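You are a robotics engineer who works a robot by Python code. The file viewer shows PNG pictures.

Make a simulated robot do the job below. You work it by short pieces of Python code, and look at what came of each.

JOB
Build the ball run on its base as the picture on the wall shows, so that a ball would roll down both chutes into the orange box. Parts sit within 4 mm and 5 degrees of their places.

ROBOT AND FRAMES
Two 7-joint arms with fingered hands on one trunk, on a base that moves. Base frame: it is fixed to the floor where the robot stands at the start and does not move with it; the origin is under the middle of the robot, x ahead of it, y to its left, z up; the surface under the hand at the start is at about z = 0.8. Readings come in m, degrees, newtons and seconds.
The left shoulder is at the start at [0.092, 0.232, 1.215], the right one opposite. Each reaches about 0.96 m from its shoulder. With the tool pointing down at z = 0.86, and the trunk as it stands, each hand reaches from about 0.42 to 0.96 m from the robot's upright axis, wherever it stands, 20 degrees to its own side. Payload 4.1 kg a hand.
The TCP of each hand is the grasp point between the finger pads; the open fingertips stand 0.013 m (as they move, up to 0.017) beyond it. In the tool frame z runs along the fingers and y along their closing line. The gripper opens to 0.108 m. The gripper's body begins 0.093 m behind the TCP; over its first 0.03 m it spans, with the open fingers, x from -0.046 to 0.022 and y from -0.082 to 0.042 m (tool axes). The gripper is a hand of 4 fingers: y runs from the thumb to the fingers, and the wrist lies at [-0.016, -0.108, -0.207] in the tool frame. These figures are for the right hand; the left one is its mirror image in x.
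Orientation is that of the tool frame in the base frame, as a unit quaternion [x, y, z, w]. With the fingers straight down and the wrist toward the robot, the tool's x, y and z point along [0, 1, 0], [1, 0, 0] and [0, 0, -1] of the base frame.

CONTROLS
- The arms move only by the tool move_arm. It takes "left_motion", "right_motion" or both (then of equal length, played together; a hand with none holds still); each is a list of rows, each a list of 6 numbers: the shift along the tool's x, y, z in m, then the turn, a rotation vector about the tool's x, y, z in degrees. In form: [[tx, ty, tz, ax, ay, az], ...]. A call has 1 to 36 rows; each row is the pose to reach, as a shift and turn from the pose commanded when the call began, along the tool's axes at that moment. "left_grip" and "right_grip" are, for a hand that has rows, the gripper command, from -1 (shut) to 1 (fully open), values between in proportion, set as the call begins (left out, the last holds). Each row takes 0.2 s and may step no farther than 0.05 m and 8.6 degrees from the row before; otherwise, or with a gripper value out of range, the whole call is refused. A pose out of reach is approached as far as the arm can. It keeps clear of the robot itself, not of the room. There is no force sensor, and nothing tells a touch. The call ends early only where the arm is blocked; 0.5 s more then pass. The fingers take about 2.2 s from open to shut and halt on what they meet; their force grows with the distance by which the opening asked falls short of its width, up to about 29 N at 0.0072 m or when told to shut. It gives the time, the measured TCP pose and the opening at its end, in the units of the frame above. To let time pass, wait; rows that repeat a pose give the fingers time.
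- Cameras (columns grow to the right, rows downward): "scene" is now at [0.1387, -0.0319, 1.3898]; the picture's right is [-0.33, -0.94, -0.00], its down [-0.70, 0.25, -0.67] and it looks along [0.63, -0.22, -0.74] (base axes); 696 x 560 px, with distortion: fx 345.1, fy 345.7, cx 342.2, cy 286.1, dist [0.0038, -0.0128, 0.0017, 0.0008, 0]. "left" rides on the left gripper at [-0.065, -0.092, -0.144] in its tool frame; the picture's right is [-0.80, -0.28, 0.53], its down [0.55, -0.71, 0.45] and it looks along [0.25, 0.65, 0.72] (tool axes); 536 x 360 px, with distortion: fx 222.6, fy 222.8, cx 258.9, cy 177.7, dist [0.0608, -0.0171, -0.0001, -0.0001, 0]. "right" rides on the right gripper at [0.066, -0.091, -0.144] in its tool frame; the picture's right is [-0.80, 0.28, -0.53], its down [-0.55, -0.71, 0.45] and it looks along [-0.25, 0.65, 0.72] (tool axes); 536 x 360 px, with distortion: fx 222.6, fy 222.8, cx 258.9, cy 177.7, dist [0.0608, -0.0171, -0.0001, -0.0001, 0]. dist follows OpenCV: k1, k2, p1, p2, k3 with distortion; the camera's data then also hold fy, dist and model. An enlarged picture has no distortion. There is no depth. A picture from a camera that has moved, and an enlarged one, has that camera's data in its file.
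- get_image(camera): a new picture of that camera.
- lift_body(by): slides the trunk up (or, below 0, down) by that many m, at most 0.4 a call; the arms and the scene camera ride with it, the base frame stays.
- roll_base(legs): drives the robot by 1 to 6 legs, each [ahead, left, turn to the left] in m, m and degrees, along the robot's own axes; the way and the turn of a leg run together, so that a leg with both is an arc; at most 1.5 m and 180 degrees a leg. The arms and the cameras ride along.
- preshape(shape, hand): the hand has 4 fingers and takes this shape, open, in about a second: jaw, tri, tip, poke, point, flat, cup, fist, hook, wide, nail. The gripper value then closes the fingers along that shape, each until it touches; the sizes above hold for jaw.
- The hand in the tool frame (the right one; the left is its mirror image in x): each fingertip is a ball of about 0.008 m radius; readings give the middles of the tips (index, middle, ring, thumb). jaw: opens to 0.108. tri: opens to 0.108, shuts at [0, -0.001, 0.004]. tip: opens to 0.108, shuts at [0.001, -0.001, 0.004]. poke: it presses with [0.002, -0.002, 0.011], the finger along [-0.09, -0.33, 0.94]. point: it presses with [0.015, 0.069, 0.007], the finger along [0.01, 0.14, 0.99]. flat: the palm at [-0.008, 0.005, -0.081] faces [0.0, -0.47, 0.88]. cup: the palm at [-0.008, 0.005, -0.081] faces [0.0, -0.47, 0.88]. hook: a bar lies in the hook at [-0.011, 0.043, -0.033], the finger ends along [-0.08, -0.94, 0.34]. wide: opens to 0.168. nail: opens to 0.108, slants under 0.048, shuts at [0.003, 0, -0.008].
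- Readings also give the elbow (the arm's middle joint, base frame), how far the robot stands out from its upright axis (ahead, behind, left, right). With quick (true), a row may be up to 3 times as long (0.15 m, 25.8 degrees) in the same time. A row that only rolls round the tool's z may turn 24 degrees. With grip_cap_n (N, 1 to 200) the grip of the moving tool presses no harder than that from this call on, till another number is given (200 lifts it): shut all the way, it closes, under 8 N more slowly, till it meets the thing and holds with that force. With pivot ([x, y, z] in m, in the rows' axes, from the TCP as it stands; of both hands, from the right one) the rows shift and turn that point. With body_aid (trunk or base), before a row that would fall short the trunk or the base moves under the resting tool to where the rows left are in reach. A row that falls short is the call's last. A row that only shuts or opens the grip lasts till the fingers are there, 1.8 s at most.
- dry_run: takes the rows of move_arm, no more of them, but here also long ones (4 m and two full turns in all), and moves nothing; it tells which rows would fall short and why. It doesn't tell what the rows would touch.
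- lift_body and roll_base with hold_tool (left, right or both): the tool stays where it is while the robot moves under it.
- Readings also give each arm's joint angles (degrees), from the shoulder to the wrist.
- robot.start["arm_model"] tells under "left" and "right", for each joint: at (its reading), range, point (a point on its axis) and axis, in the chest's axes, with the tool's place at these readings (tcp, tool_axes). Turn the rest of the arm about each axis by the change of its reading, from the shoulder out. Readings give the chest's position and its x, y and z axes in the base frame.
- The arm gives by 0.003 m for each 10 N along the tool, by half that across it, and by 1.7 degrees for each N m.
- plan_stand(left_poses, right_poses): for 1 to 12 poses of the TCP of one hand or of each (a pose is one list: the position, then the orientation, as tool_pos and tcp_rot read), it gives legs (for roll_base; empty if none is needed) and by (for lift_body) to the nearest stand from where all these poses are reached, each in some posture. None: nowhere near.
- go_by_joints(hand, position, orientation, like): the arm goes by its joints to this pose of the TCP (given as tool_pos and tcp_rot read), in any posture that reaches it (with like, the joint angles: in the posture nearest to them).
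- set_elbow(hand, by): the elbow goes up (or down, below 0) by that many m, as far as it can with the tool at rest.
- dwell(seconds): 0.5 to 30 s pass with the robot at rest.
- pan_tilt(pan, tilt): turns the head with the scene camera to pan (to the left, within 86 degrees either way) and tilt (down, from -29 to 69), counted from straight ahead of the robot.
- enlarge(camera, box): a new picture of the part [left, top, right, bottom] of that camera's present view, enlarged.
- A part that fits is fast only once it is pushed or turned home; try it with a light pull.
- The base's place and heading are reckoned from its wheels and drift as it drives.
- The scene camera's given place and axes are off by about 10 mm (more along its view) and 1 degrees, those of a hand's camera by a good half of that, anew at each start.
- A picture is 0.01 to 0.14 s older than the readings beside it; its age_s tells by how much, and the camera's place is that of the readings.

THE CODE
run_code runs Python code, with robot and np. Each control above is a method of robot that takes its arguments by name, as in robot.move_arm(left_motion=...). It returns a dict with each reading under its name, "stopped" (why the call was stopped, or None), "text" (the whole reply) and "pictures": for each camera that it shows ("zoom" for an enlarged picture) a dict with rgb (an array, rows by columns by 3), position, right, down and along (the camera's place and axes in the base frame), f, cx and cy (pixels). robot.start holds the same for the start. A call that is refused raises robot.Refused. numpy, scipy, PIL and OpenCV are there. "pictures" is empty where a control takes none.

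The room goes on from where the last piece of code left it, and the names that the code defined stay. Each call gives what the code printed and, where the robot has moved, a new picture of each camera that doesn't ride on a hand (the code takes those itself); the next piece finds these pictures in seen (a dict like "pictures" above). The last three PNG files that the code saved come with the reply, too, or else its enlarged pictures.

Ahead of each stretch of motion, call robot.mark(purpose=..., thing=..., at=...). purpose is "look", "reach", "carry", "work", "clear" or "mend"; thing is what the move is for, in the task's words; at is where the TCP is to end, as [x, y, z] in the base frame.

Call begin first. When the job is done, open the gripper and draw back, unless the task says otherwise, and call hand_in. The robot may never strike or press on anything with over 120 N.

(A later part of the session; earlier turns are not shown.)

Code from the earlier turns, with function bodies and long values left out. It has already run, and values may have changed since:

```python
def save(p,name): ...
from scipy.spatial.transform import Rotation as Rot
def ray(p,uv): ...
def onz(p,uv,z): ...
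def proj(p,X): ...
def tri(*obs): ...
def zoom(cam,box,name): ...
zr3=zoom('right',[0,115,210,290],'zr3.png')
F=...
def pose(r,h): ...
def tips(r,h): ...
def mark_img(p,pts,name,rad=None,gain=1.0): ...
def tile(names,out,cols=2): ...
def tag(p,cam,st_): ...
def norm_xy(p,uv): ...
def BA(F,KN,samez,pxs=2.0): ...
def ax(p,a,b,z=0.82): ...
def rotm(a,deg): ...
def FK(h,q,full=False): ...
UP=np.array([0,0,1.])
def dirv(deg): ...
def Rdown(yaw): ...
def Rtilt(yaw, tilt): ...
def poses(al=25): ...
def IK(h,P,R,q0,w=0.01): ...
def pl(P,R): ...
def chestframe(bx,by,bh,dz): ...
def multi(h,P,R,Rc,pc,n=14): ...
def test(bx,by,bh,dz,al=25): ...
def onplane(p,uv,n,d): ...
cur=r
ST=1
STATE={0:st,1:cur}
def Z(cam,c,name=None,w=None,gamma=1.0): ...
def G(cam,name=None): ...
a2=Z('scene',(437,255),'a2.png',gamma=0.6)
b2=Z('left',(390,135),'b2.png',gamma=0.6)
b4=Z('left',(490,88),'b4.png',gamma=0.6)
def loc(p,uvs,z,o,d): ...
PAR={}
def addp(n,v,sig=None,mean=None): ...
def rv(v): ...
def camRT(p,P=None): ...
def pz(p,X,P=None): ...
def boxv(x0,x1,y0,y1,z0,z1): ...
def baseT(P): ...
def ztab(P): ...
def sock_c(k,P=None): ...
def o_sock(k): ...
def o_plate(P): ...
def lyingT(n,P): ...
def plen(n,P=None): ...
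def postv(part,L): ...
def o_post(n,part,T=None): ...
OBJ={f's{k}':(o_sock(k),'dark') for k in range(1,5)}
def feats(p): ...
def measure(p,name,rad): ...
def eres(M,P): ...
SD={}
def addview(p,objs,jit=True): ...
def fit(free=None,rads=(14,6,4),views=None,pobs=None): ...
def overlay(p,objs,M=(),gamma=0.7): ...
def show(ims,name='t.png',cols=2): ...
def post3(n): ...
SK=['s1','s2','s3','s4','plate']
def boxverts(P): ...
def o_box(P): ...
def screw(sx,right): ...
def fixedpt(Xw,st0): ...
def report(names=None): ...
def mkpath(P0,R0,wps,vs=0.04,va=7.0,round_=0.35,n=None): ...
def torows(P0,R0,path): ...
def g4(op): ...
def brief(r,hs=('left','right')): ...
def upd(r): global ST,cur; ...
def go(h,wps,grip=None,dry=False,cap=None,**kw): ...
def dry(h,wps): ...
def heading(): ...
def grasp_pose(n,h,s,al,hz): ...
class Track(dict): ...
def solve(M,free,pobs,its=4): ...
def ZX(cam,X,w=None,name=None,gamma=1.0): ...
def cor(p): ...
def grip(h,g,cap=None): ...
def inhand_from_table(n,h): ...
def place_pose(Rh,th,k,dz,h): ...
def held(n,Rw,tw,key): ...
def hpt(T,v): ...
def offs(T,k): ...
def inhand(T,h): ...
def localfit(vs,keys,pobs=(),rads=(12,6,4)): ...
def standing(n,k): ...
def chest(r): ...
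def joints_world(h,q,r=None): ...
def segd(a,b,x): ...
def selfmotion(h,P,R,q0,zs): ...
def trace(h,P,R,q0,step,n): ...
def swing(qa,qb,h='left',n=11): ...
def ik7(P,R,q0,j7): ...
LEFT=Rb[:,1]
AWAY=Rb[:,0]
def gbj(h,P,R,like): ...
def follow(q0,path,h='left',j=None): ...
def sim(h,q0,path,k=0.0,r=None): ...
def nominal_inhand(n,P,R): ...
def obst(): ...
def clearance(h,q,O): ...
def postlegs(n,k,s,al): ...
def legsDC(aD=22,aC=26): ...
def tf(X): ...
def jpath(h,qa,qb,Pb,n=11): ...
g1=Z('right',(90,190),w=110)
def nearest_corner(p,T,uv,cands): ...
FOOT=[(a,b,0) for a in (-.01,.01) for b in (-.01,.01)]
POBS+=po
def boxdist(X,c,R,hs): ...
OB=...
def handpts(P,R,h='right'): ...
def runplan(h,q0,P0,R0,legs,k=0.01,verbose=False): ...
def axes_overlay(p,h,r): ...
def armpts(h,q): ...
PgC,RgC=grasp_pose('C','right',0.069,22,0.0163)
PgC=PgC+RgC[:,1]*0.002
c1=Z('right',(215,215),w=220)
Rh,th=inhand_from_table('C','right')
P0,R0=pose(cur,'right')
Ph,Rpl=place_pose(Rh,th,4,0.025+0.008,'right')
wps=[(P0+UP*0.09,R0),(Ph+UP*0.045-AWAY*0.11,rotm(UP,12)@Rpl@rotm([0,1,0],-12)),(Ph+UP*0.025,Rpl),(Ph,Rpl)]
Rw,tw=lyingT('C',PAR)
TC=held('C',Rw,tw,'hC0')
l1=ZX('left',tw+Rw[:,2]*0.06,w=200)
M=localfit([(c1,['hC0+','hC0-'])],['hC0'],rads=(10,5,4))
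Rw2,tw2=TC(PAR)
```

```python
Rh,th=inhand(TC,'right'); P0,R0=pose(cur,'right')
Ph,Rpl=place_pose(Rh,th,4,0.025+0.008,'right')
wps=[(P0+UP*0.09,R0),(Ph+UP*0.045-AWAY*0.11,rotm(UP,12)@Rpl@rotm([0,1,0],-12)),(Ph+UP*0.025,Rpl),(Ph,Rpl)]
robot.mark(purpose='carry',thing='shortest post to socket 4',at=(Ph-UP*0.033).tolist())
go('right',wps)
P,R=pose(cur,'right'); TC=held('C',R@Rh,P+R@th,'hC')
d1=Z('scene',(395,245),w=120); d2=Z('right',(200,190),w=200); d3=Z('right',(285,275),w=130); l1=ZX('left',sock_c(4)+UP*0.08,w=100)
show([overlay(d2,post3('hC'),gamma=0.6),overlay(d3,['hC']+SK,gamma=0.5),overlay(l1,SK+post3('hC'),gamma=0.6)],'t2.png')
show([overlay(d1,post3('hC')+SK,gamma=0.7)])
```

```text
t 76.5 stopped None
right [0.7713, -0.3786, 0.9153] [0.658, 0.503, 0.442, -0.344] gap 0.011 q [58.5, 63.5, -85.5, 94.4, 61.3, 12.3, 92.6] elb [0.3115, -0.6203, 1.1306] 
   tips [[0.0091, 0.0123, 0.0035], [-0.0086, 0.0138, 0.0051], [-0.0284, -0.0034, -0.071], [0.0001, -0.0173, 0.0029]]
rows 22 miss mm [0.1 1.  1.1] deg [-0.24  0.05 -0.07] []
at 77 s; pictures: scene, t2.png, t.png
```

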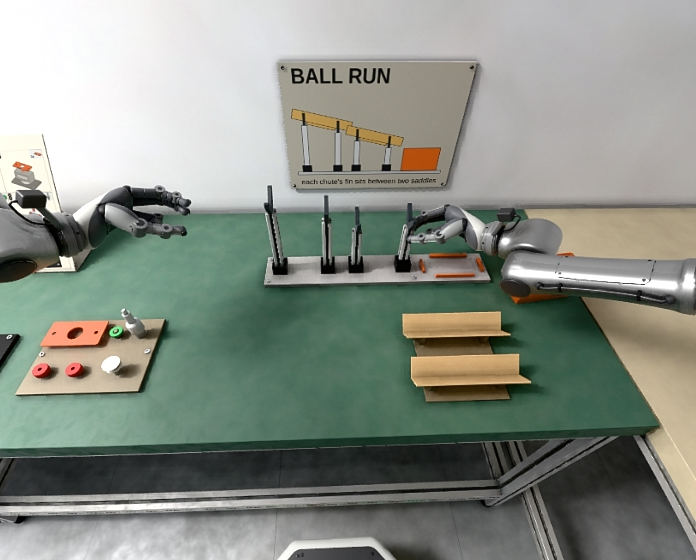

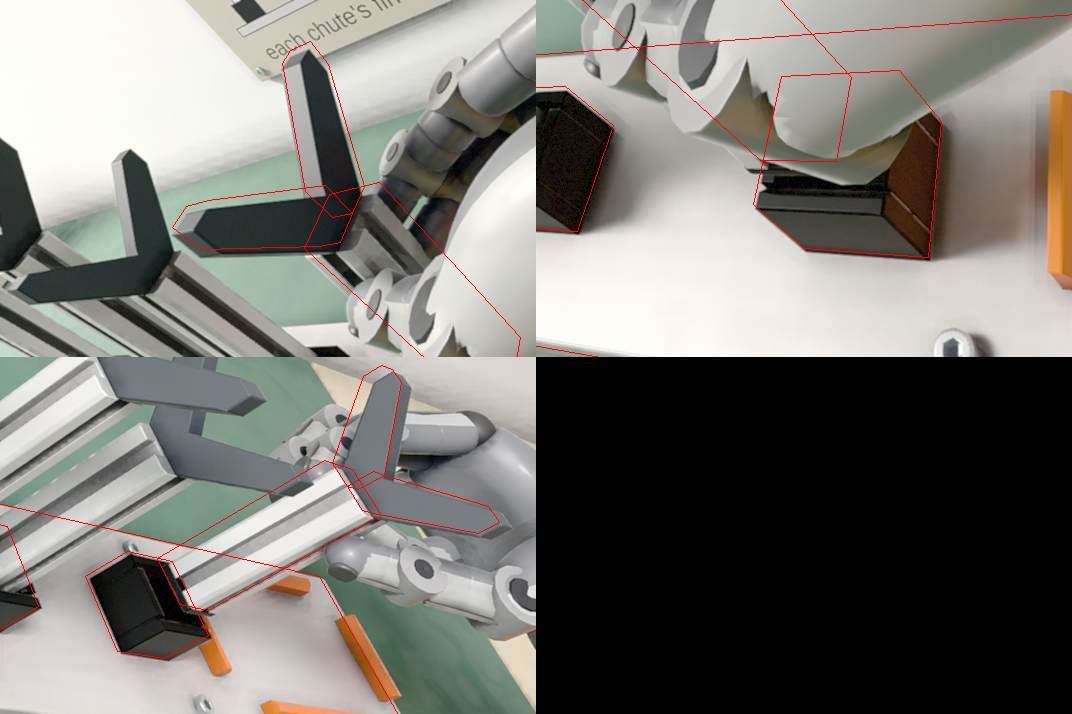

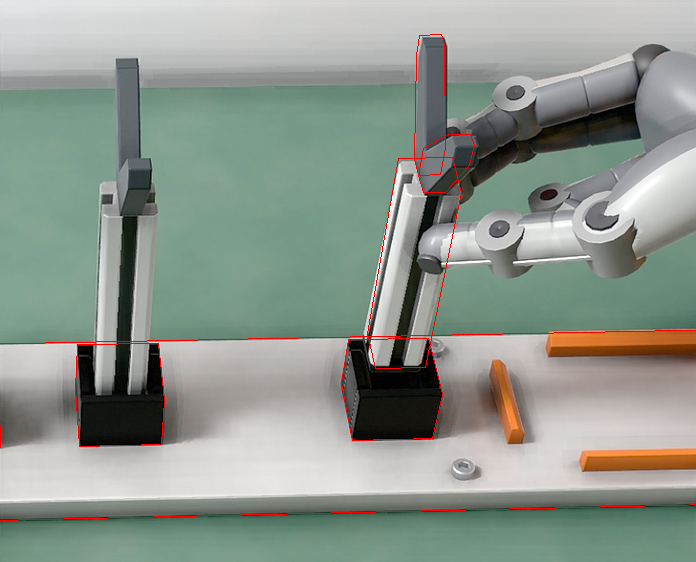

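```python
SDn=standing('D',3)
po=[(d1,np.array(uv),hpt(TC,nearest_corner(d1,TC,np.array(uv),FOOT)),0.0005) for uv in [(375,372),(422,371)]]
po+=[(l1,np.array(uv),hpt(TC,nearest_corner(l1,TC,np.array(uv),FOOT)),0.0005) for uv in [(183,255),(212,259)]]
POBS+=po
addview(d1,['s3','s4','plate','hC+','hC-','stD+','stD-']); addview(d2,['hC+','hC-','stD+','stD-']); addview(d3,['s3','s4','plate']); addview(l1,['s3','s4','plate','hC+','hC-','stB+','stB-'])
M=fit(rads=(14,6,4)); report(['cal_right','base']); offs(TC,4); offs(SDn,3); print(PAR[f'j_right{ST}'],PAR[f'j_left{ST}'])
Rh,th=inhand(TC,'right'); P0,R0=pose(cur,'right')
runplan('right',cur['right_joint angles'],P0,R0,[('in',[place_pose(Rh,th,4,0.028,'right'),place_pose(Rh,th,4,-0.002,'right')])],0.005)
show([overlay(d2,post3('hC')+post3('stD'),M,gamma=0.6),overlay(l1,SK+post3('hC'),M,gamma=0.6)],'t2.png')
```

```text
edges 855 pts 7271 median px 0.34
cal_right [ 0.0073  0.003   0.0044 -0.0092  0.003  -0.0056] +- [0.0003 0.0003 0.0003 0.0007 0.0008 0.0007]
base [ 0.839  -0.0948 -0.2365  0.8125] +- [0.0004 0.0002 0.0005 0.0002]
foot (away,left,up) mm [-2.5  2.9 34.7] lean away/left deg [ 0.2  -1.14] twist 0.51
foot (away,left,up) mm [0.2 0.7 0.8] lean away/left deg [-0.08 -0.15] twist 0.26
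[-0.0003 -0.0005 -0.0005  0.0013 -0.0001  0.0002] [-0.0002  0.0005  0.0004  0.0011 -0.0014 -0.0003]
in     3 [ 57.  60. -87.  89.  60.  14.  92.] err 0.0 elb [ 0.32 -0.61  1.11] 
      arm {'box': 0.023, 'chutes': 0.035, 'table': 0.08, 'posts': 0.205} hand {'box': 0.077, 'chutes': 0.091, 'posts': 0.084}
at 77 s; pictures: t2.png
```

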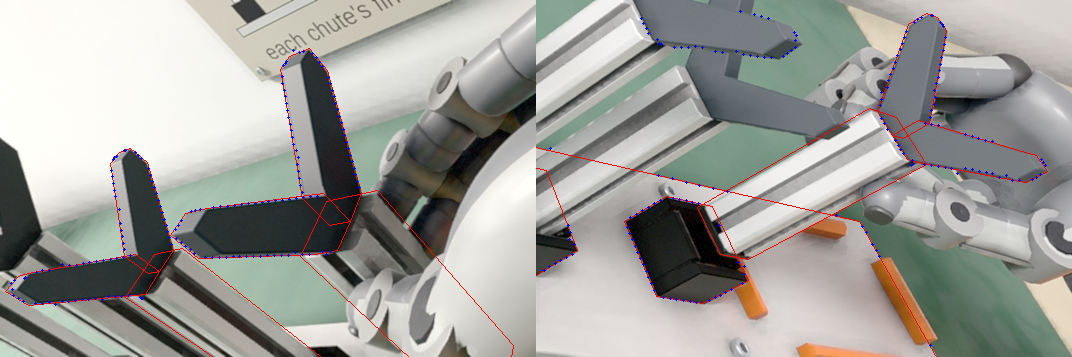

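```python
go('right',[place_pose(Rh,th,4,0.028,'right')],vs=0.006,va=1.0)
P,R=pose(cur,'right'); TC=held('C',R@Rh,P+R@th,'hC2'); offs(TC,4)
d1=Z('scene',(395,245),w=120); d2=Z('right',(200,190),w=200); d3=Z('right',(285,275),w=130); l1=ZX('left',sock_c(4)+UP*0.08,w=100)
M=localfit([(d1,['s3','s4','plate','hC2+','hC2-','stD+','stD-']),(d2,['hC2+','hC2-','stD+','stD-']),(d3,['s3','s4','plate']),(l1,['s3','s4','plate','hC2+','hC2-','stB+','stB-'])],['hC2'],rads=(10,5,4))
offs(TC,4)
show([overlay(d1,post3('hC2')+SK,M,gamma=0.5),overlay(l1,SK+post3('hC2'),M,gamma=0.5)],'t2.png')
```

```text
t 77.5 stopped None
right [0.7728, -0.3809, 0.9075] [0.663, 0.505, 0.439, -0.335] gap 0.011 q [57.5, 63.0, -84.2, 93.8, 61.4, 11.0, 91.1] elb [0.313, -0.6191, 1.1262] 
   tips [[0.0091, 0.0123, 0.0035], [-0.0086, 0.0138, 0.0051], [-0.0284, -0.0034, -0.071], [0.0001, -0.0173, 0.0029]]
rows 3 miss mm [-0.3 -0.3 -1.3] deg [-0.   -0.19  0.03] []
foot (away,left,up) mm [ 0.  -0.3 26.7] lean away/left deg [-0.19 -0.04] twist 0.03
edges 86 pts 560 median px 0.33
foot (away,left,up) mm [ 0.9  0.5 27.6] lean away/left deg [-0.2  -0.43] twist 0.13
at 78 s; pictures: scene, t2.png
```

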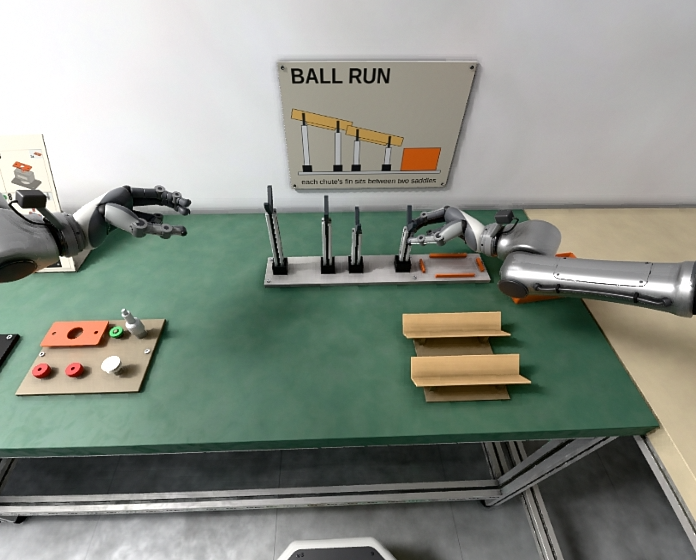

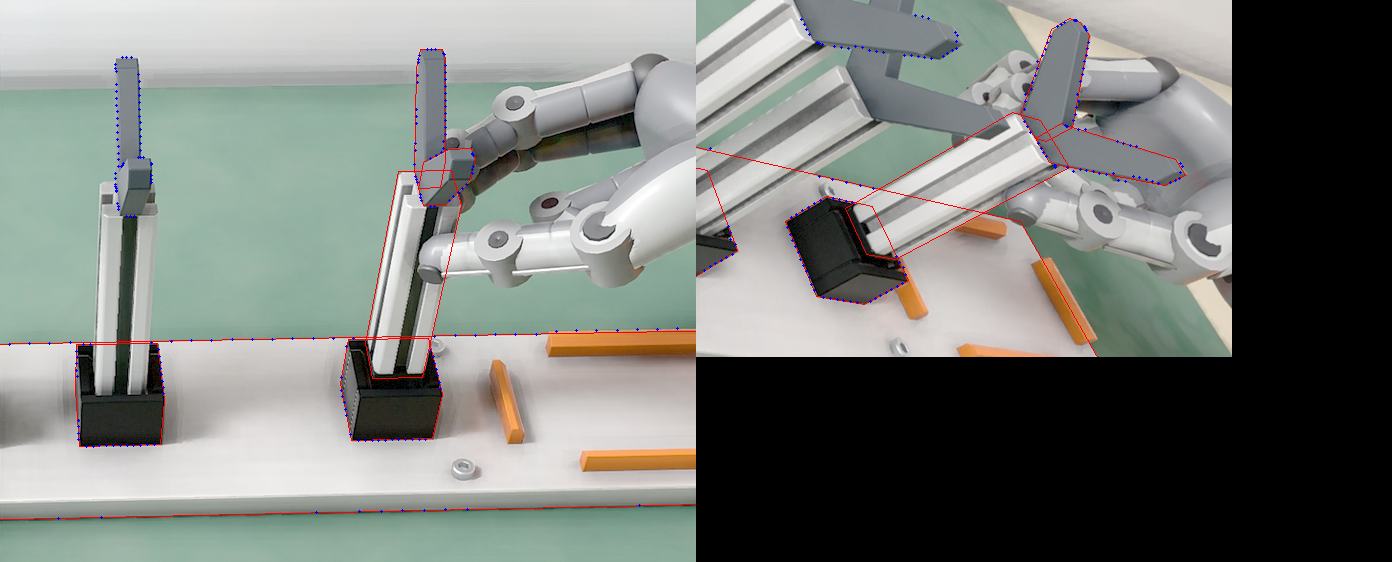

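```python
Rh,th=inhand(TC,'right')
w2=place_pose(Rh,th,4,-0.0015,'right'); w1=place_pose(Rh,th,4,0.023,'right')
go('right',[(w1[0]+AWAY*0.0003,w1[1]),(w2[0]+AWAY*0.0003,w2[1])],vs=0.008,va=0.9)
P,R=pose(cur,'right'); TC=held('C',R@Rh,P+R@th,'hC3'); offs(TC,4)
d1=Z('scene',(395,248),w=120); d2=Z('right',(200,190),w=200); d3=Z('right',(255,275),w=150); l1=ZX('left',sock_c(4)+UP*0.07,w=100)
M=localfit([(d1,['s3','s4','plate','hC3+','hC3-','stD+','stD-']),(d2,['hC3+','hC3-','stD+','stD-']),(d3,['s3','s4','plate']),(l1,['s3','s4','plate','hC3+','hC3-','stB+','stB-'])],['hC3'],rads=(10,5,4))
offs(TC,4)
show([overlay(d1,post3('hC3')+SK,M,gamma=0.5),overlay(l1,SK+post3('hC3'),M,gamma=0.5)],'t2.png')
```

```text
t 78.8 stopped None
right [0.7733, -0.3816, 0.8812] [0.667, 0.504, 0.438, -0.332] gap 0.011 q [55.0, 60.9, -83.3, 91.5, 61.2, 11.5, 89.2] elb [0.3118, -0.6127, 1.1051] 
   tips [[0.0091, 0.0123, 0.0035], [-0.0086, 0.0138, 0.0051], [-0.0284, -0.0034, -0.071], [0.0001, -0.0173, 0.0029]]
rows 5 miss mm [ 0.8 -0.8  2.7] deg [-0.02 -0.16 -0.29] []
foot (away,left,up) mm [ 1.5 -0.5  1.2] lean away/left deg [-0.16 -0.02] twist -0.29
edges 92 pts 571 median px 0.28
foot (away,left,up) mm [0.2 0.  0.8] lean away/left deg [ 0.03 -0.18] twist -0.39
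at 79 s; pictures: scene, t2.png
```

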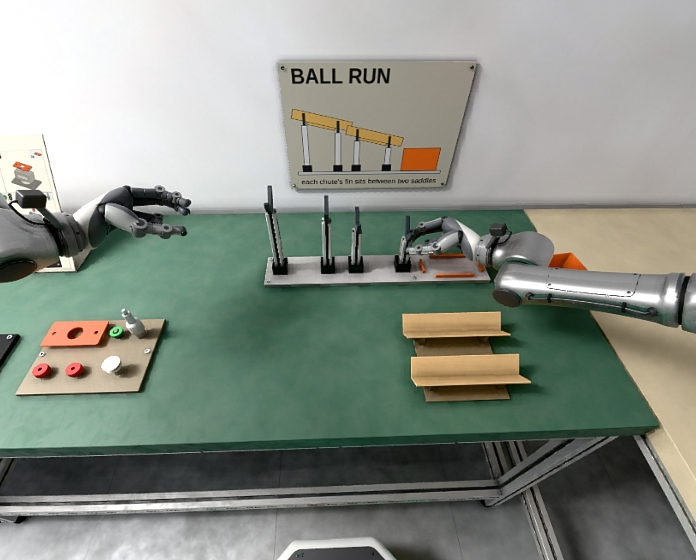

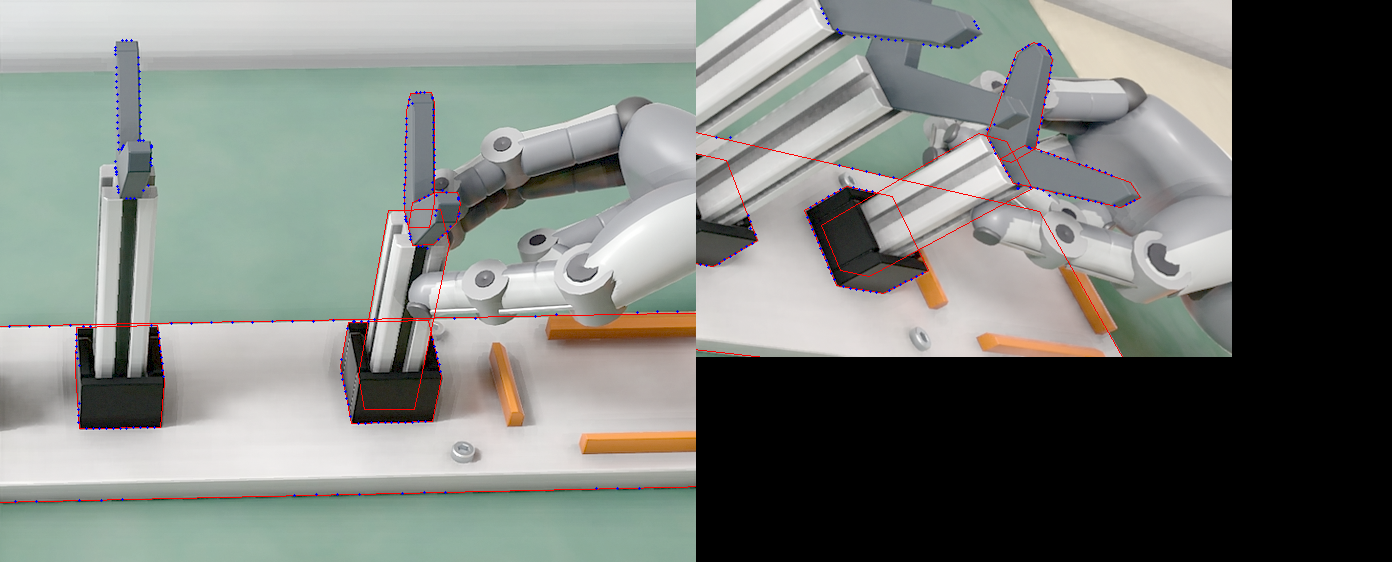

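```python
Rb,tb=baseT(PAR); AWAY,LEFT=Rb[:,0],Rb[:,1]
def bl(p,uv,dz=0): return np.round(Rb.T@(onz(cor(p),uv,tb[2]+dz)-tb)*1000,1)
print('left rail',bl(a2,(254,398)),bl(a2,(271,398)),'far rail inner',bl(a2,(295,308)),bl(a2,(515,303)),'near rail outer',bl(a2,(331,427)),bl(a2,(563,421)),'right rail',bl(a2,(600,391)),bl(a2,(617,390)))
print('left cam: right rail',bl(b4,(353,157)),bl(b4,(374,143)),bl(b4,(219,93)),'left rail',bl(b2,(416,193)),bl(b2,(434,182)))
print('right cam: left rail',bl(g1,(318,287)),bl(g1,(340,296)))
print(PAR['box'],PAR['boxd'])
P0,R0=pose(cur,'right')
def box_grasp():
    x,y,a=PAR['box']; R=Rdown(np.degrees(a)); return np.array([x,y,ztab(PAR)+0.085-0.024])+R[:,0]*0.005+R[:,1]*0.001,R
Pg,Rg=box_grasp(); BOXC=tb-LEFT*0.403; Pp=BOXC+LEFT*0.005+UP*0.061
OB['postC']=(sock_c(4)+UP*0.063,Rb,np.array([.033,.017,.064]))
legs=[('box',[(P0-R0[:,2]*0.045+UP*0.008,R0),(Pg+UP*0.11+LEFT*0.06,Rg@rotm([0,1,0],15)),(Pg+UP*0.06,Rg)]),('down',[(Pg,Rg)]),('place',[(Pg+UP*0.05,Rg),(Pp+UP*0.04,Rdown(heading())),(Pp,Rdown(heading()))])]
for k in (0,0.02): runplan('right',cur['right_joint angles'],P0,R0,legs,k)
```

```text
left rail [ -19.6 -330.9    0. ] [ -19.8 -337.7    0. ] far rail inner [  30.7 -357.6    0. ] [  30.9 -449.     0. ] near rail outer [ -36.  -357.9    0. ] [ -35.7 -449.4    0. ] right rail [ -20.  -468.8    0. ] [ -19.7 -475.7    0. ]
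left cam: right rail [ -20.3 -469.2   -0. ] [ -19.9 -474.7    0. ] [  20.1 -469.3    0. ] left rail [ -19.8 -331.2    0. ] [ -19.8 -336.8   -0. ]
right cam: left rail [ -19.8 -331.2    0. ] [ -19.2 -337.7    0. ]
[ 0.6327 -0.6444 -0.0921] [0.0283 0.0647 0.0847]
box    13 [ 104.   80. -146.   89.  -28.    8.  147.] err 0.0 elb [ 0.26 -0.62  1.33] 
      arm {'box': 0.03, 'chutes': 0.046, 'table': 0.094, 'posts': 0.223, 'postC': 0.112} hand {'box': 0.025, 'chutes': 0.093, 'posts': 0.154, 'postC': 0.04}
down   3 [  92.   78. -137.   86.  -26.    4.  143.] err 0.0 elb [ 0.27 -0.63  1.29] 
      arm {'box': 0.094, 'chutes': 0.174, 'table': 0.167, 'posts': 0.386, 'postC': 0.281} hand {'box': 0.01, 'chutes': 0.118, 'posts': 0.338, 'postC': 0.239}
place  9 [ 101.   55. -146.   82.  -23.   -1.  169.] err 0.018 elb [ 0.4  -0.54  1.31] 
      arm {'box': 0.102, 'chutes': 0.153, 'table': 0.17, 'posts': 0.216, 'postC': 0.116} hand {'box': 0.013, 'chutes': 0.096, 'posts': 0.13, 'postC': 0.071}
box    13 [ 105.   80. -147.   89.  -26.    8.  145.] err 0.0 elb [ 0.26 -0.62  1.33] 
      arm {'box': 0.03, 'chutes': 0.045, 'table': 0.094, 'posts': 0.223, 'postC': 0.112} hand {'box': 0.025, 'chutes': 0.093, 'posts': 0.154, 'postC': 0.04}
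down   3 [  92.   78. -138.   87.  -21.    3.  138.] err 0.0 elb [ 0.27 -0.63  1.29] 
      arm {'box': 0.094, 'chutes': 0.174, 'table': 0.167, 'posts': 0.386, 'postC': 0.281} hand {'box': 0.01, 'chutes': 0.118, 'posts': 0.338, 'postC': 0.239}
place  9 [ 101.   55. -146.   82.  -24.   -1.  169.] err 0.018 elb [ 0.4  -0.54  1.31] 
      arm {'box': 0.102, 'chutes': 0.153, 'table': 0.171, 'posts': 0.216, 'postC': 0.116} hand {'box': 0.013, 'chutes': 0.096, 'posts': 0.13, 'postC': 0.071}
at 79 s; pictures: none, as the robot has not moved
```

```python
qR=np.array(cur['right_joint angles'])
def quick(h,q,P0,R0,legs,k):
    res=[]
    for name,wps in legs:
        out=sim(h,q,mkpath(P0,R0,wps),k); q=out[-1][0]; P0,R0=wps[-1]; res.append((np.round(q),round(max(o[1] for o in out),3)))
    return res
for yaw in (-25,-12,0,12,25):
  for da in (-0.04,0.03):
    for tl in (45,):
        mid=(P0+(Pg-P0)*0.4+UP*0.09+AWAY*da,rotm(UP,yaw)@Rtilt(heading(),tl))
        legs=[('box',[(P0-R0[:,2]*0.045+UP*0.008,R0),mid,(Pg+UP*0.10+LEFT*0.02,Rg),(Pg,Rg)]),('place',[(Pg+UP*0.05,Rg),(Pp+UP*0.04,Rdown(heading())),(Pp,Rdown(heading()))])]
        print(yaw,da,tl,quick('right',qR,P0,R0,legs,0.01))
```

```text
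-25 -0.04 45 [(array([ 40.,  80., -58., 102.,  59., -39.,  37.]), np.float64(0.0)), (array([ 50.,  57., -58., 100.,  41., -63.,  59.]), np.float64(0.0))]
-25 0.03 45 [(array([ 44.,  81., -64., 102.,  59., -37.,  39.]), np.float64(0.0)), (array([ 53.,  58., -62., 101.,  42., -62.,  61.]), np.float64(0.0))]
-12 -0.04 45 [(array([ 50.,  82., -73., 103.,  58., -33.,  42.]), np.float64(0.0)), (array([ 56.,  60., -68., 101.,  43., -58.,  65.]), np.float64(0.0))]
-12 0.03 45 [(array([  69.,   84., -100.,  102.,   54.,  -23.,   53.]), np.float64(0.0)), (array([ 69.,  64., -88., 101.,  44., -49.,  75.]), np.float64(0.0))]
0 -0.04 45 [(array([  91.,   78., -135.,   85.,  -33.,    6.,  149.]), np.float64(0.0)), (array([ 101.,   55., -146.,   82.,  -24.,   -0.,  169.]), np.float64(0.018))]
0 0.03 45 [(array([  91.,   78., -135.,   85.,  -33.,    6.,  149.]), np.float64(0.0)), (array([ 101.,   55., -146.,   82.,  -24.,   -0.,  170.]), np.float64(0.018))]
12 -0.04 45 [(array([  90.,   79., -134.,   85.,  -35.,    6.,  151.]), np.float64(0.0)), (array([ 101.,   56., -140.,   99.,   31.,  -23.,  114.]), np.float64(0.024))]
12 0.03 45 [(array([  90.,   79., -135.,   85.,  -34.,    6.,  150.]), np.float64(0.0)), (array([ 101.,   57., -139.,   99.,   32.,  -24.,  112.]), np.float64(0.019))]
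25 -0.04 45 [(array([  90.,   79., -135.,   85.,  -34.,    6.,  150.]), np.float64(0.0)), (array([ 101.,   55., -146.,   82.,  -24.,   -0.,  170.]), np.float64(0.018))]
25 0.03 45 [(array([  91.,   78., -135.,   85.,  -32.,    5.,  149.]), np.float64(0.0)), (array([ 101.,   54., -147.,   83.,  -23.,   -1.,  169.]), np.float64(0.017))]
at 79 s; pictures: none, as the robot has not moved
```

```python
def wp_box(P0,R0):
    mid=(P0+(Pg-P0)*0.4+UP*0.10-AWAY*0.02,rotm(UP,-20)@Rtilt(heading(),45))
    return [(P0-R0[:,2]*0.045+UP*0.008,R0),mid,(Pg+UP*0.11+LEFT*0.02,Rg),(Pg+UP*0.07,Rg)]
for k in (0,0.02): runplan('right',qR,P0,R0,[('box',wp_box(P0,R0))],k)
robot.mark(purpose='clear',thing='shortest post',at=(P0-R0[:,2]*0.045).tolist())
grip('right',g4(0.044))
robot.mark(purpose='reach',thing='orange box',at=Pg.tolist())
P0,R0=pose(cur,'right')
go('right',wp_box(P0,R0),grip=g4(0.085))
r=upd(robot.preshape(shape='jaw',hand='right')); brief(r,['right'])
Rp_=G('right','R.png')
```

```text
box    16 [ 55.  87. -69. 106.  67. -39.  37.] err 0.0 elb [ 0.19 -0.66  1.22] 
      arm {'box': 0.03, 'chutes': 0.046, 'table': 0.094, 'posts': 0.223, 'postC': 0.112} hand {'box': 0.035, 'chutes': 0.09, 'posts': 0.143, 'postC': 0.033}
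box    16 [ 47.  85. -57. 106.  67. -44.  35.] err 0.0 elb [ 0.19 -0.66  1.19] 
      arm {'box': 0.03, 'chutes': 0.045, 'table': 0.094, 'posts': 0.223, 'postC': 0.112} hand {'box': 0.035, 'chutes': 0.09, 'posts': 0.143, 'postC': 0.033}
t 80.4 stopped None
right [0.7722, -0.3818, 0.8787] [0.667, 0.504, 0.436, -0.332] gap 0.0445 q [54.9, 60.8, -83.3, 91.4, 61.3, 11.4, 89.1] elb [0.3116, -0.6144, 1.1063] 
   tips [[0.0093, 0.0286, 0.0046], [-0.0103, 0.0293, 0.0044], [-0.0269, -0.008, -0.06], [-0.0032, -0.0307, 0.0036]]
t 84.0 stopped None
right [0.6341, -0.6397, 0.9313] [0.738, 0.675, 0.0, -0.003] gap 0.0856 q [56.9, 87.5, -72.2, 107.2, 66.9, -38.3, 38.5] elb [0.1867, -0.6645, 1.2303] 
   tips [[0.0084, 0.0503, 0.0038], [-0.01, 0.0503, 0.0046], [-0.0269, -0.008, -0.06], [-0.0051, -0.0505, 0.0031]]
rows 16 miss mm [-0.1 -0.1 -0.2] deg [0.25 0.23 0.17] []
t 84.9 stopped None
right [0.6338, -0.6379, 0.9332] [0.738, 0.675, 0.0, -0.001] gap 0.1046 q [56.9, 87.5, -72.2, 107.2, 66.8, -38.3, 38.6] elb [0.1867, -0.6645, 1.2303] 
   tips [[0.0075, 0.0601, 0.0043], [-0.0088, 0.0612, 0.0039], [-0.0277, 0.0526, 0.0015], [-0.0068, -0.0609, 0.0017]]
at 85 s; pictures: scene, R.png
```

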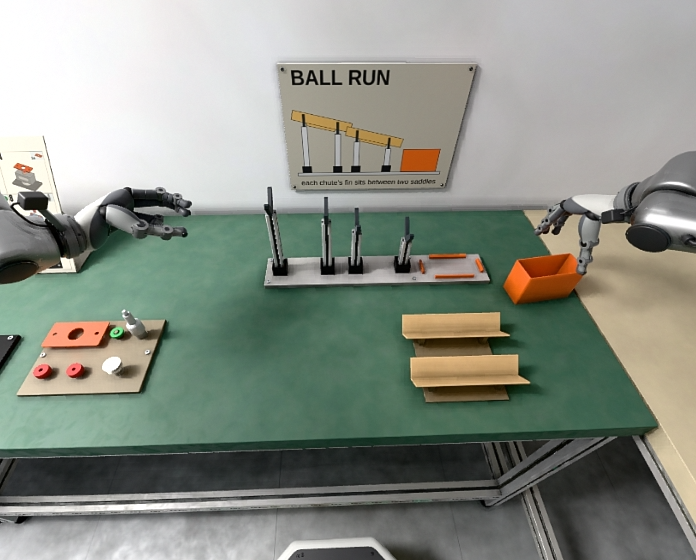

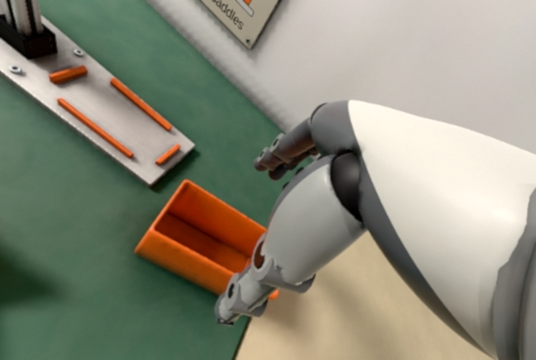

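```python
c1=Z('right',(200,235),w=190); a6=Z('scene',(545,275)); c2=Z('right',(120,120),w=200)
addview(c1,['box']); addview(a6,['box']); addview(c2,['plate'])
old=PAR['box'].copy(); M=fit(rads=(8,4)); print(old,PAR['box'],PAR['boxd'])
show([overlay(c1,['box'],M),overlay(a6,['box'],M)],'t2.png')
if np.linalg.norm(old[:2]-PAR['box'][:2])<0.003:
    Pg,Rg=box_grasp()
    go('right',[(Pg,Rg)],grip=g4(0.082),vs=0.025)
    grip('right',-1,cap=15)
    c3=Z('right',(230,220),w=300); show([overlay(c3,['box'])])
```

```text
edges 864 pts 7523 median px 0.34
[ 0.6327 -0.6444 -0.0921] [ 0.6328 -0.6445 -0.0911] [0.0285 0.0645 0.0845]
t 86.4 stopped None
right [0.6359, -0.6406, 0.8605] [0.738, 0.675, 0.0, -0.001] gap 0.0813 q [50.8, 82.6, -74.3, 102.8, 57.4, -32.3, 43.3] elb [0.2015, -0.6583, 1.1883] 
   tips [[0.0093, 0.0486, 0.0049], [-0.01, 0.0491, 0.004], [-0.0274, 0.049, 0.0005], [-0.0052, -0.0469, 0.0031]]
rows 5 miss mm [ 1.6 -1.  -1. ] deg [0.08 0.08 0.11] []
t 88.1 stopped None
right [0.6358, -0.641, 0.8603] [0.738, 0.675, 0.0, -0.001] gap 0.0542 q [50.8, 82.6, -74.3, 102.7, 57.5, -32.3, 43.2] elb [0.2015, -0.6583, 1.1883] 
   tips [[0.0093, 0.0333, 0.0035], [-0.0104, 0.0333, 0.0046], [-0.0281, 0.0334, 0.0006], [-0.0048, -0.0375, 0.0028]]
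at 88 s; pictures: scene, t2.png, t.png
```

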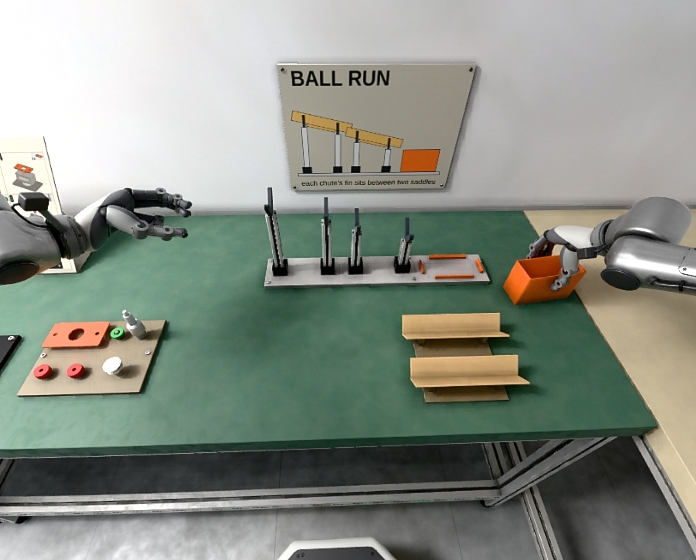

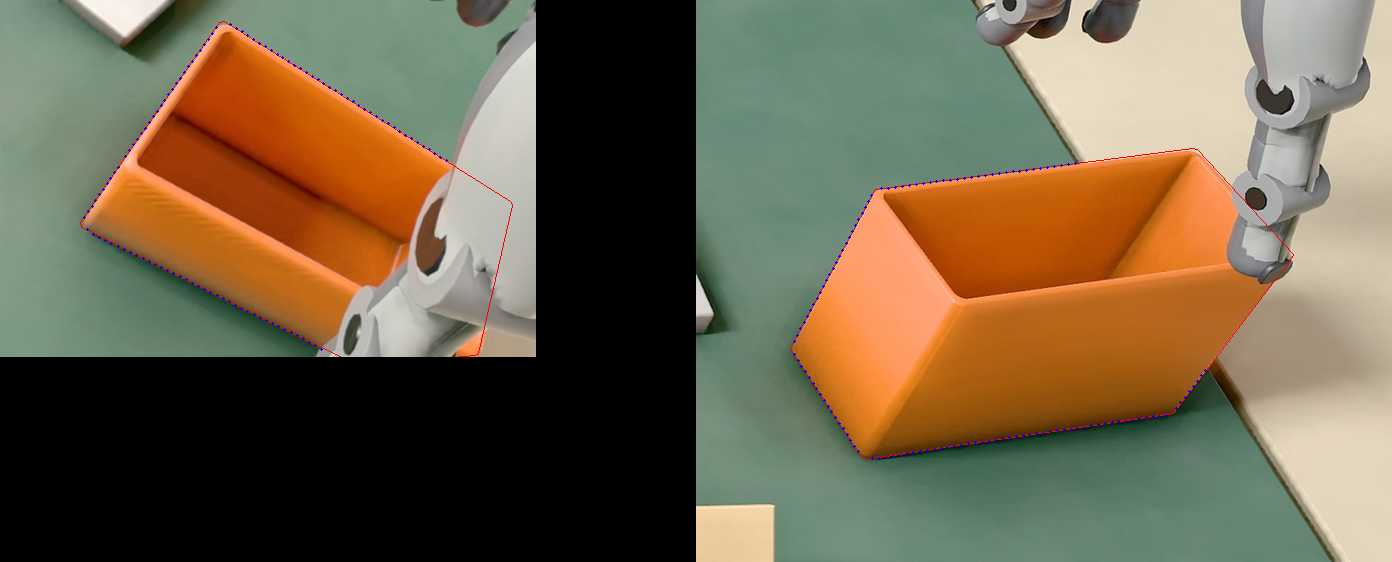

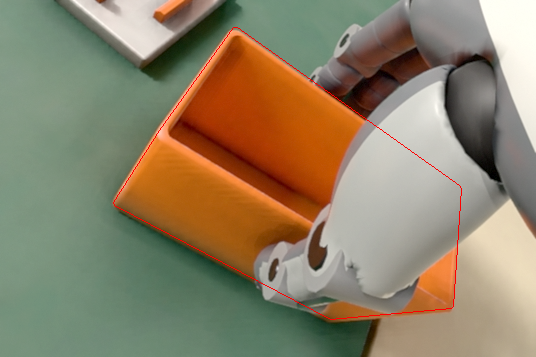

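```python
P0,R0=pose(cur,'right'); x,y,a=PAR['box']; Rbx=rv(np.array([0,0,a])); tbx=np.array([x,y,ztab(PAR)])
Rh,th=R0.T@Rbx,R0.T@(tbx-P0)
def box_pose(dz):
    Rb,tb=baseT(PAR); R=Rb@Rh.T; return tb-Rb[:,1]*0.4032+UP*dz-R@th,R
robot.mark(purpose='carry',thing='orange box to its rails on the base',at=box_pose(0)[0].tolist())
go('right',[(P0+UP*0.05,R0),box_pose(0.04),box_pose(0.012)])
def heldbox(Rw,tw,key):
    addp(key,np.zeros(6),[0.01]*3+[0.2]*3)
    def T(P):
        e=P[key]; return Rw@rv(e[3:]),tw+e[:3]
    def f(P):
        R,t=T(P); return t+boxverts(P)@R.T
    OBJ[key]=(f,'warm'); return T
def boffs(T):
    Rb,tb=baseT(PAR); R,t=T(PAR); print('box off mm',np.round(Rb.T@(t-tb+Rb[:,1]*0.4032)*1000,1),'deg',np.round(np.degrees(Rot.from_matrix(Rb.T@R).as_rotvec()),2))
P,R=pose(cur,'right'); TX=heldbox(R@Rh,P+R@th,'hX'); boffs(TX)
d1=Z('scene',(455,250),w=130); d2=Z('right',(200,230),w=300); l1=ZX('left',BOXC+UP*0.04,w=100)
show([overlay(d1,['hX']+SK),overlay(d2,['hX']+SK),overlay(l1,['hX']+SK)],'t.png')
```

```text
t 90.2 stopped None
right [0.7469, -0.4833, 0.8847] [0.786, 0.618, -0.001, 0.001] gap 0.0513 q [61.1, 62.5, -73.7, 102.4, 44.2, -56.8, 68.0] elb [0.3242, -0.6155, 1.1439] 
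   tips [[0.0094, 0.0319, 0.0041], [-0.0085, 0.0321, 0.0034], [-0.0281, 0.0334, 0.0006], [-0.0035, -0.0371, 0.0025]]
rows 8 miss mm [-1.1  0.4  0.4] deg [-0.26 -0.05 -0.21] []
box off mm [-1.1 -0.1 12.4] deg [-0.24 -0.1  -0.21]
at 90 s; pictures: scene, t.png
```

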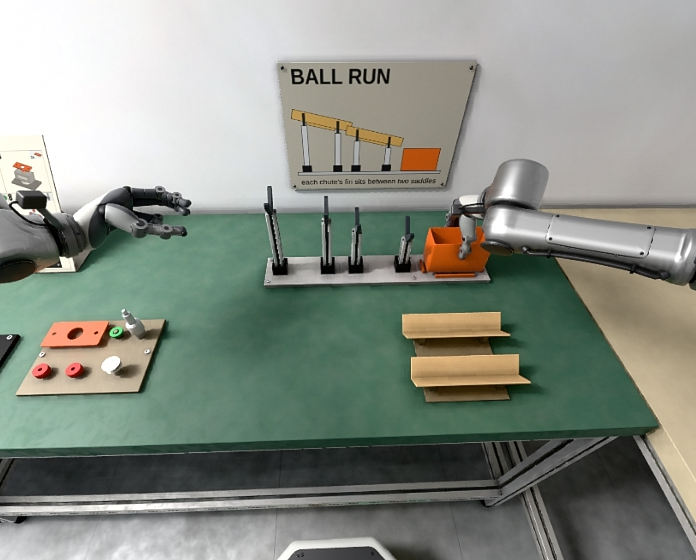

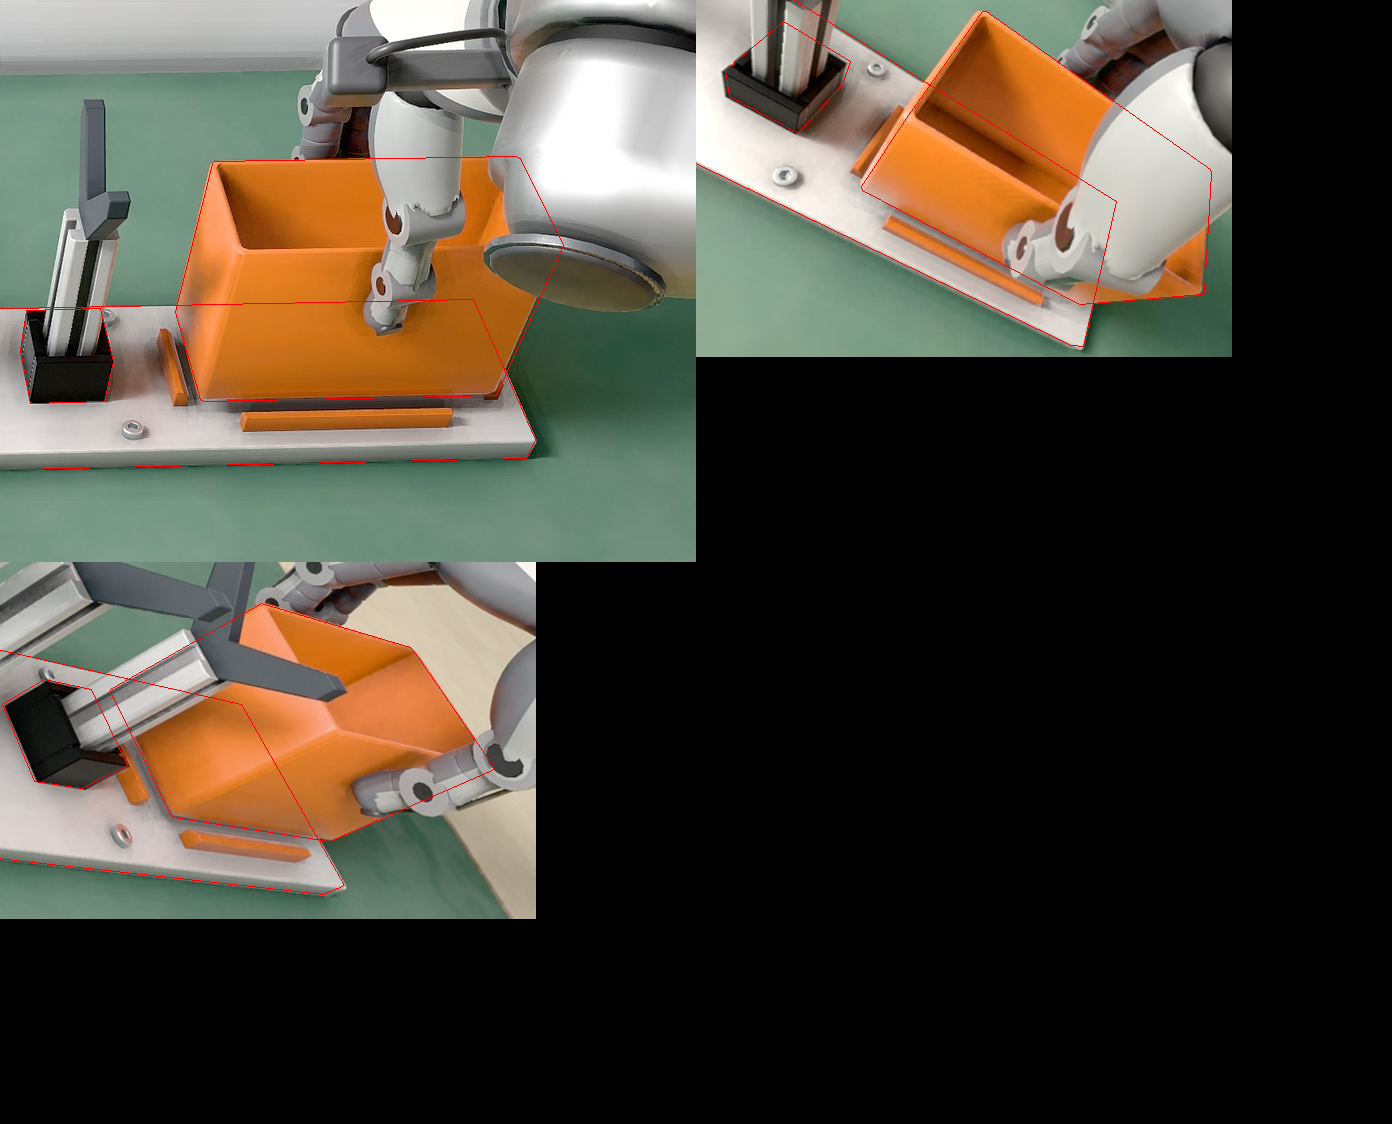

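```python
M=localfit([(d1,['hX','s4','plate']),(d2,['hX','s4','plate']),(l1,['hX','s4','plate'])],['hX'],rads=(6,4)); boffs(TX); print(SD['hX'])
Rh,th=inhand(TX,'right')
go('right',[box_pose(0.008),box_pose(-0.001)],vs=0.005,va=0.8)
P,R=pose(cur,'right'); TX=heldbox(R@Rh,P+R@th,'hX2'); boffs(TX)
d1=Z('scene',(455,255),w=130); d2=Z('right',(200,230),w=300); l1=ZX('left',BOXC+UP*0.04,w=100)
M=localfit([(d1,['hX2','s4','plate']),(d2,['hX2','s4','plate']),(l1,['hX2','s4','plate'])],['hX2'],rads=(6,4)); boffs(TX)
show([overlay(d1,[]),overlay(l1,[])],'t.png')
```

```text
edges 32 pts 265 median px 0.2
box off mm [-0.1  0.6 12.9] deg [-0.66 -0.72 -0.57]
[0.0005 0.0005 0.0003 0.0053 0.0081 0.0042]
t 91.7 stopped None
right [0.7484, -0.484, 0.8725] [0.784, 0.621, 0.001, -0.007] gap 0.0513 q [60.1, 61.9, -73.7, 100.8, 44.7, -54.9, 66.8] elb [0.3271, -0.6127, 1.1382] 
   tips [[0.0094, 0.0319, 0.0041], [-0.0085, 0.0321, 0.0034], [-0.028, 0.0325, 0.0], [-0.0035, -0.0371, 0.0025]]
rows 5 miss mm [1.  0.7 1.6] deg [ 0.05 -0.16 -0.16] []
box off mm [1.  1.  0.6] deg [ 0.09 -0.14 -0.16]
edges 30 pts 248 median px 0.17
box off mm [ 1.1 -0.5  0.5] deg [-0.16 -0.25 -0.  ]
at 92 s; pictures: scene, t.png
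```

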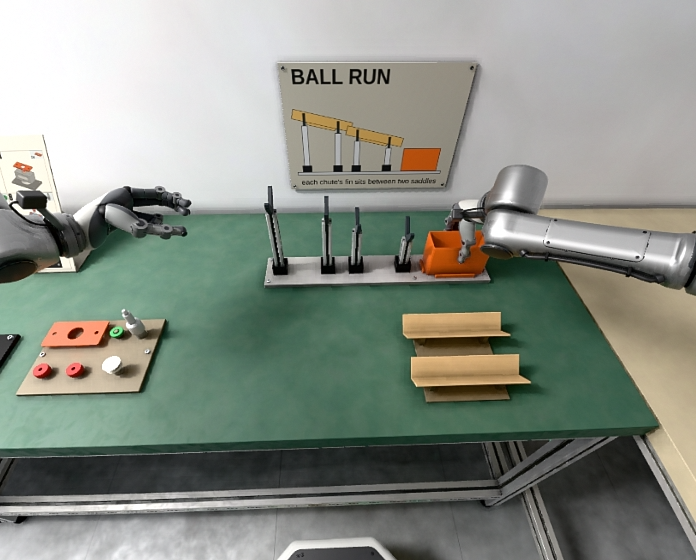

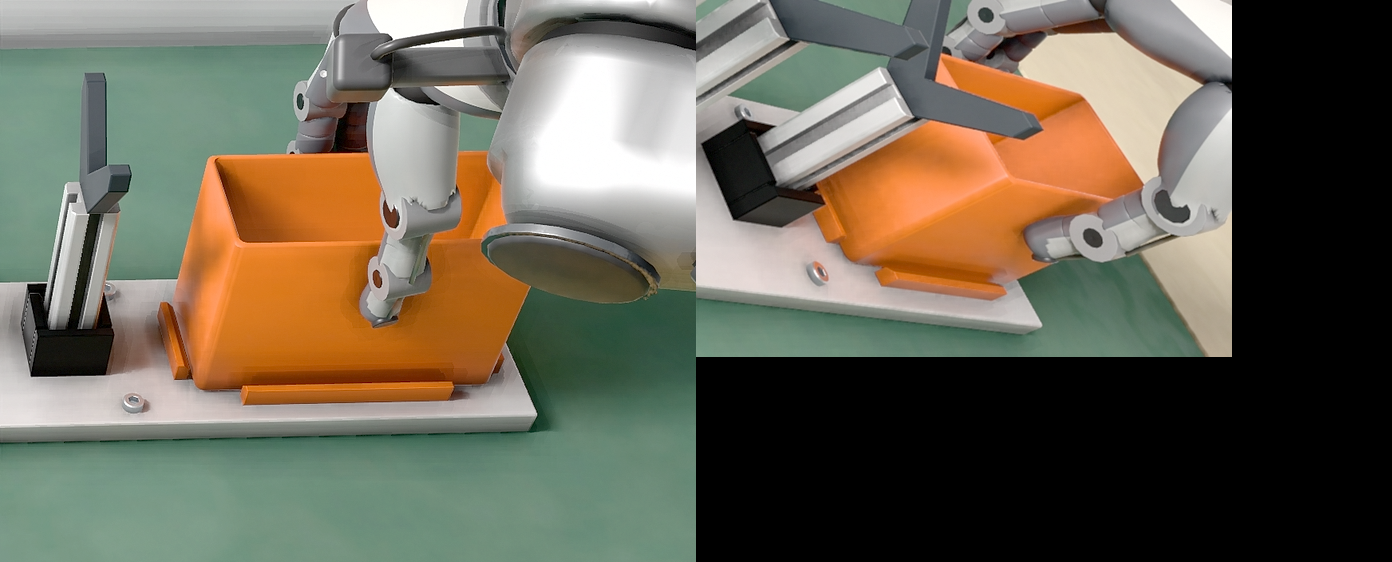

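```python
addp('chd',[0.0975,0.0283,0.0021],[0.002,0.002,0.0005])   # half length, half width, wall thickness / sqrt2
def plank(P,s):
    l,w,t=P['chd']; return np.array([[s*x,y,z] for y in (-l,l) for x,z in ((0,0),(w,w),(w-t,w+t),(0,2*t))])
def mkchute(key,T):
    for s,nm in ((1,'f'),(-1,'n')):
        def f(P,s=s):
            R,t=T(P); return t+plank(P,s)@R.T
        OBJ[key+nm]=(f,'any'); OBJ[key+nm+'w']=(f,'warm')
    return T
def freechute(Rw,tw,key,sig=(0.01,0.2)):
    addp(key,np.zeros(6),[sig[0]]*3+[sig[1]]*3)
    def T(P):
        e=P[key]; return Rw@rv(e[3:]),tw+e[:3]
    return mkchute(key,T)
T1=freechute(Rb,np.array([0.570,-0.395,0.819]),'c1',(0.01,0.02)); T2=freechute(Rb,np.array([0.477,-0.372,0.819]),'c2',(0.01,0.02))
k1=Z('scene',(465,355),w=150); k2=Z('right',(60,300),w=200)
def cpt(T,sx,sy,which):
    def f(P):
        l,w,t=P['chd']; x,z={'top':(w-t,w+t),'out':(w,w),'in':(0,2*t),'apex':(0,0)}[which]; R,tt=T(P); return tt+R@np.array([sx*x,sy*l,z])
    return f
po=[]
for nm,T in (('c1',T1),('c2',T2)):
    for c,sx,sy in (('BL',1,1),('BR',1,-1),('FL',-1,1),('FR',-1,-1)):
        for p,uv in F[nm+c]: po.append((p,np.array(uv,float),cpt(T,sx,sy,'top'),0.0005))
solve([],['c1','c2','chd'],po); print(PAR['chd'],PAR['c1'],PAR['c2'])
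show([overlay(k1,['c1f','c1n','c2f','c2n']),overlay(k1,[]),overlay(k2,['c1f','c1n','c2f','c2n']),overlay(zr3,['c1f','c1n','c2f','c2n'])])
```

```text
[0.0977 0.0292 0.002 ] [-0.0013  0.0007 -0.0007  0.0003  0.0096 -0.0024] [-0.0018  0.0003 -0.0004 -0.0022  0.0068 -0.004 ]
at 92 s; pictures: t.png
```

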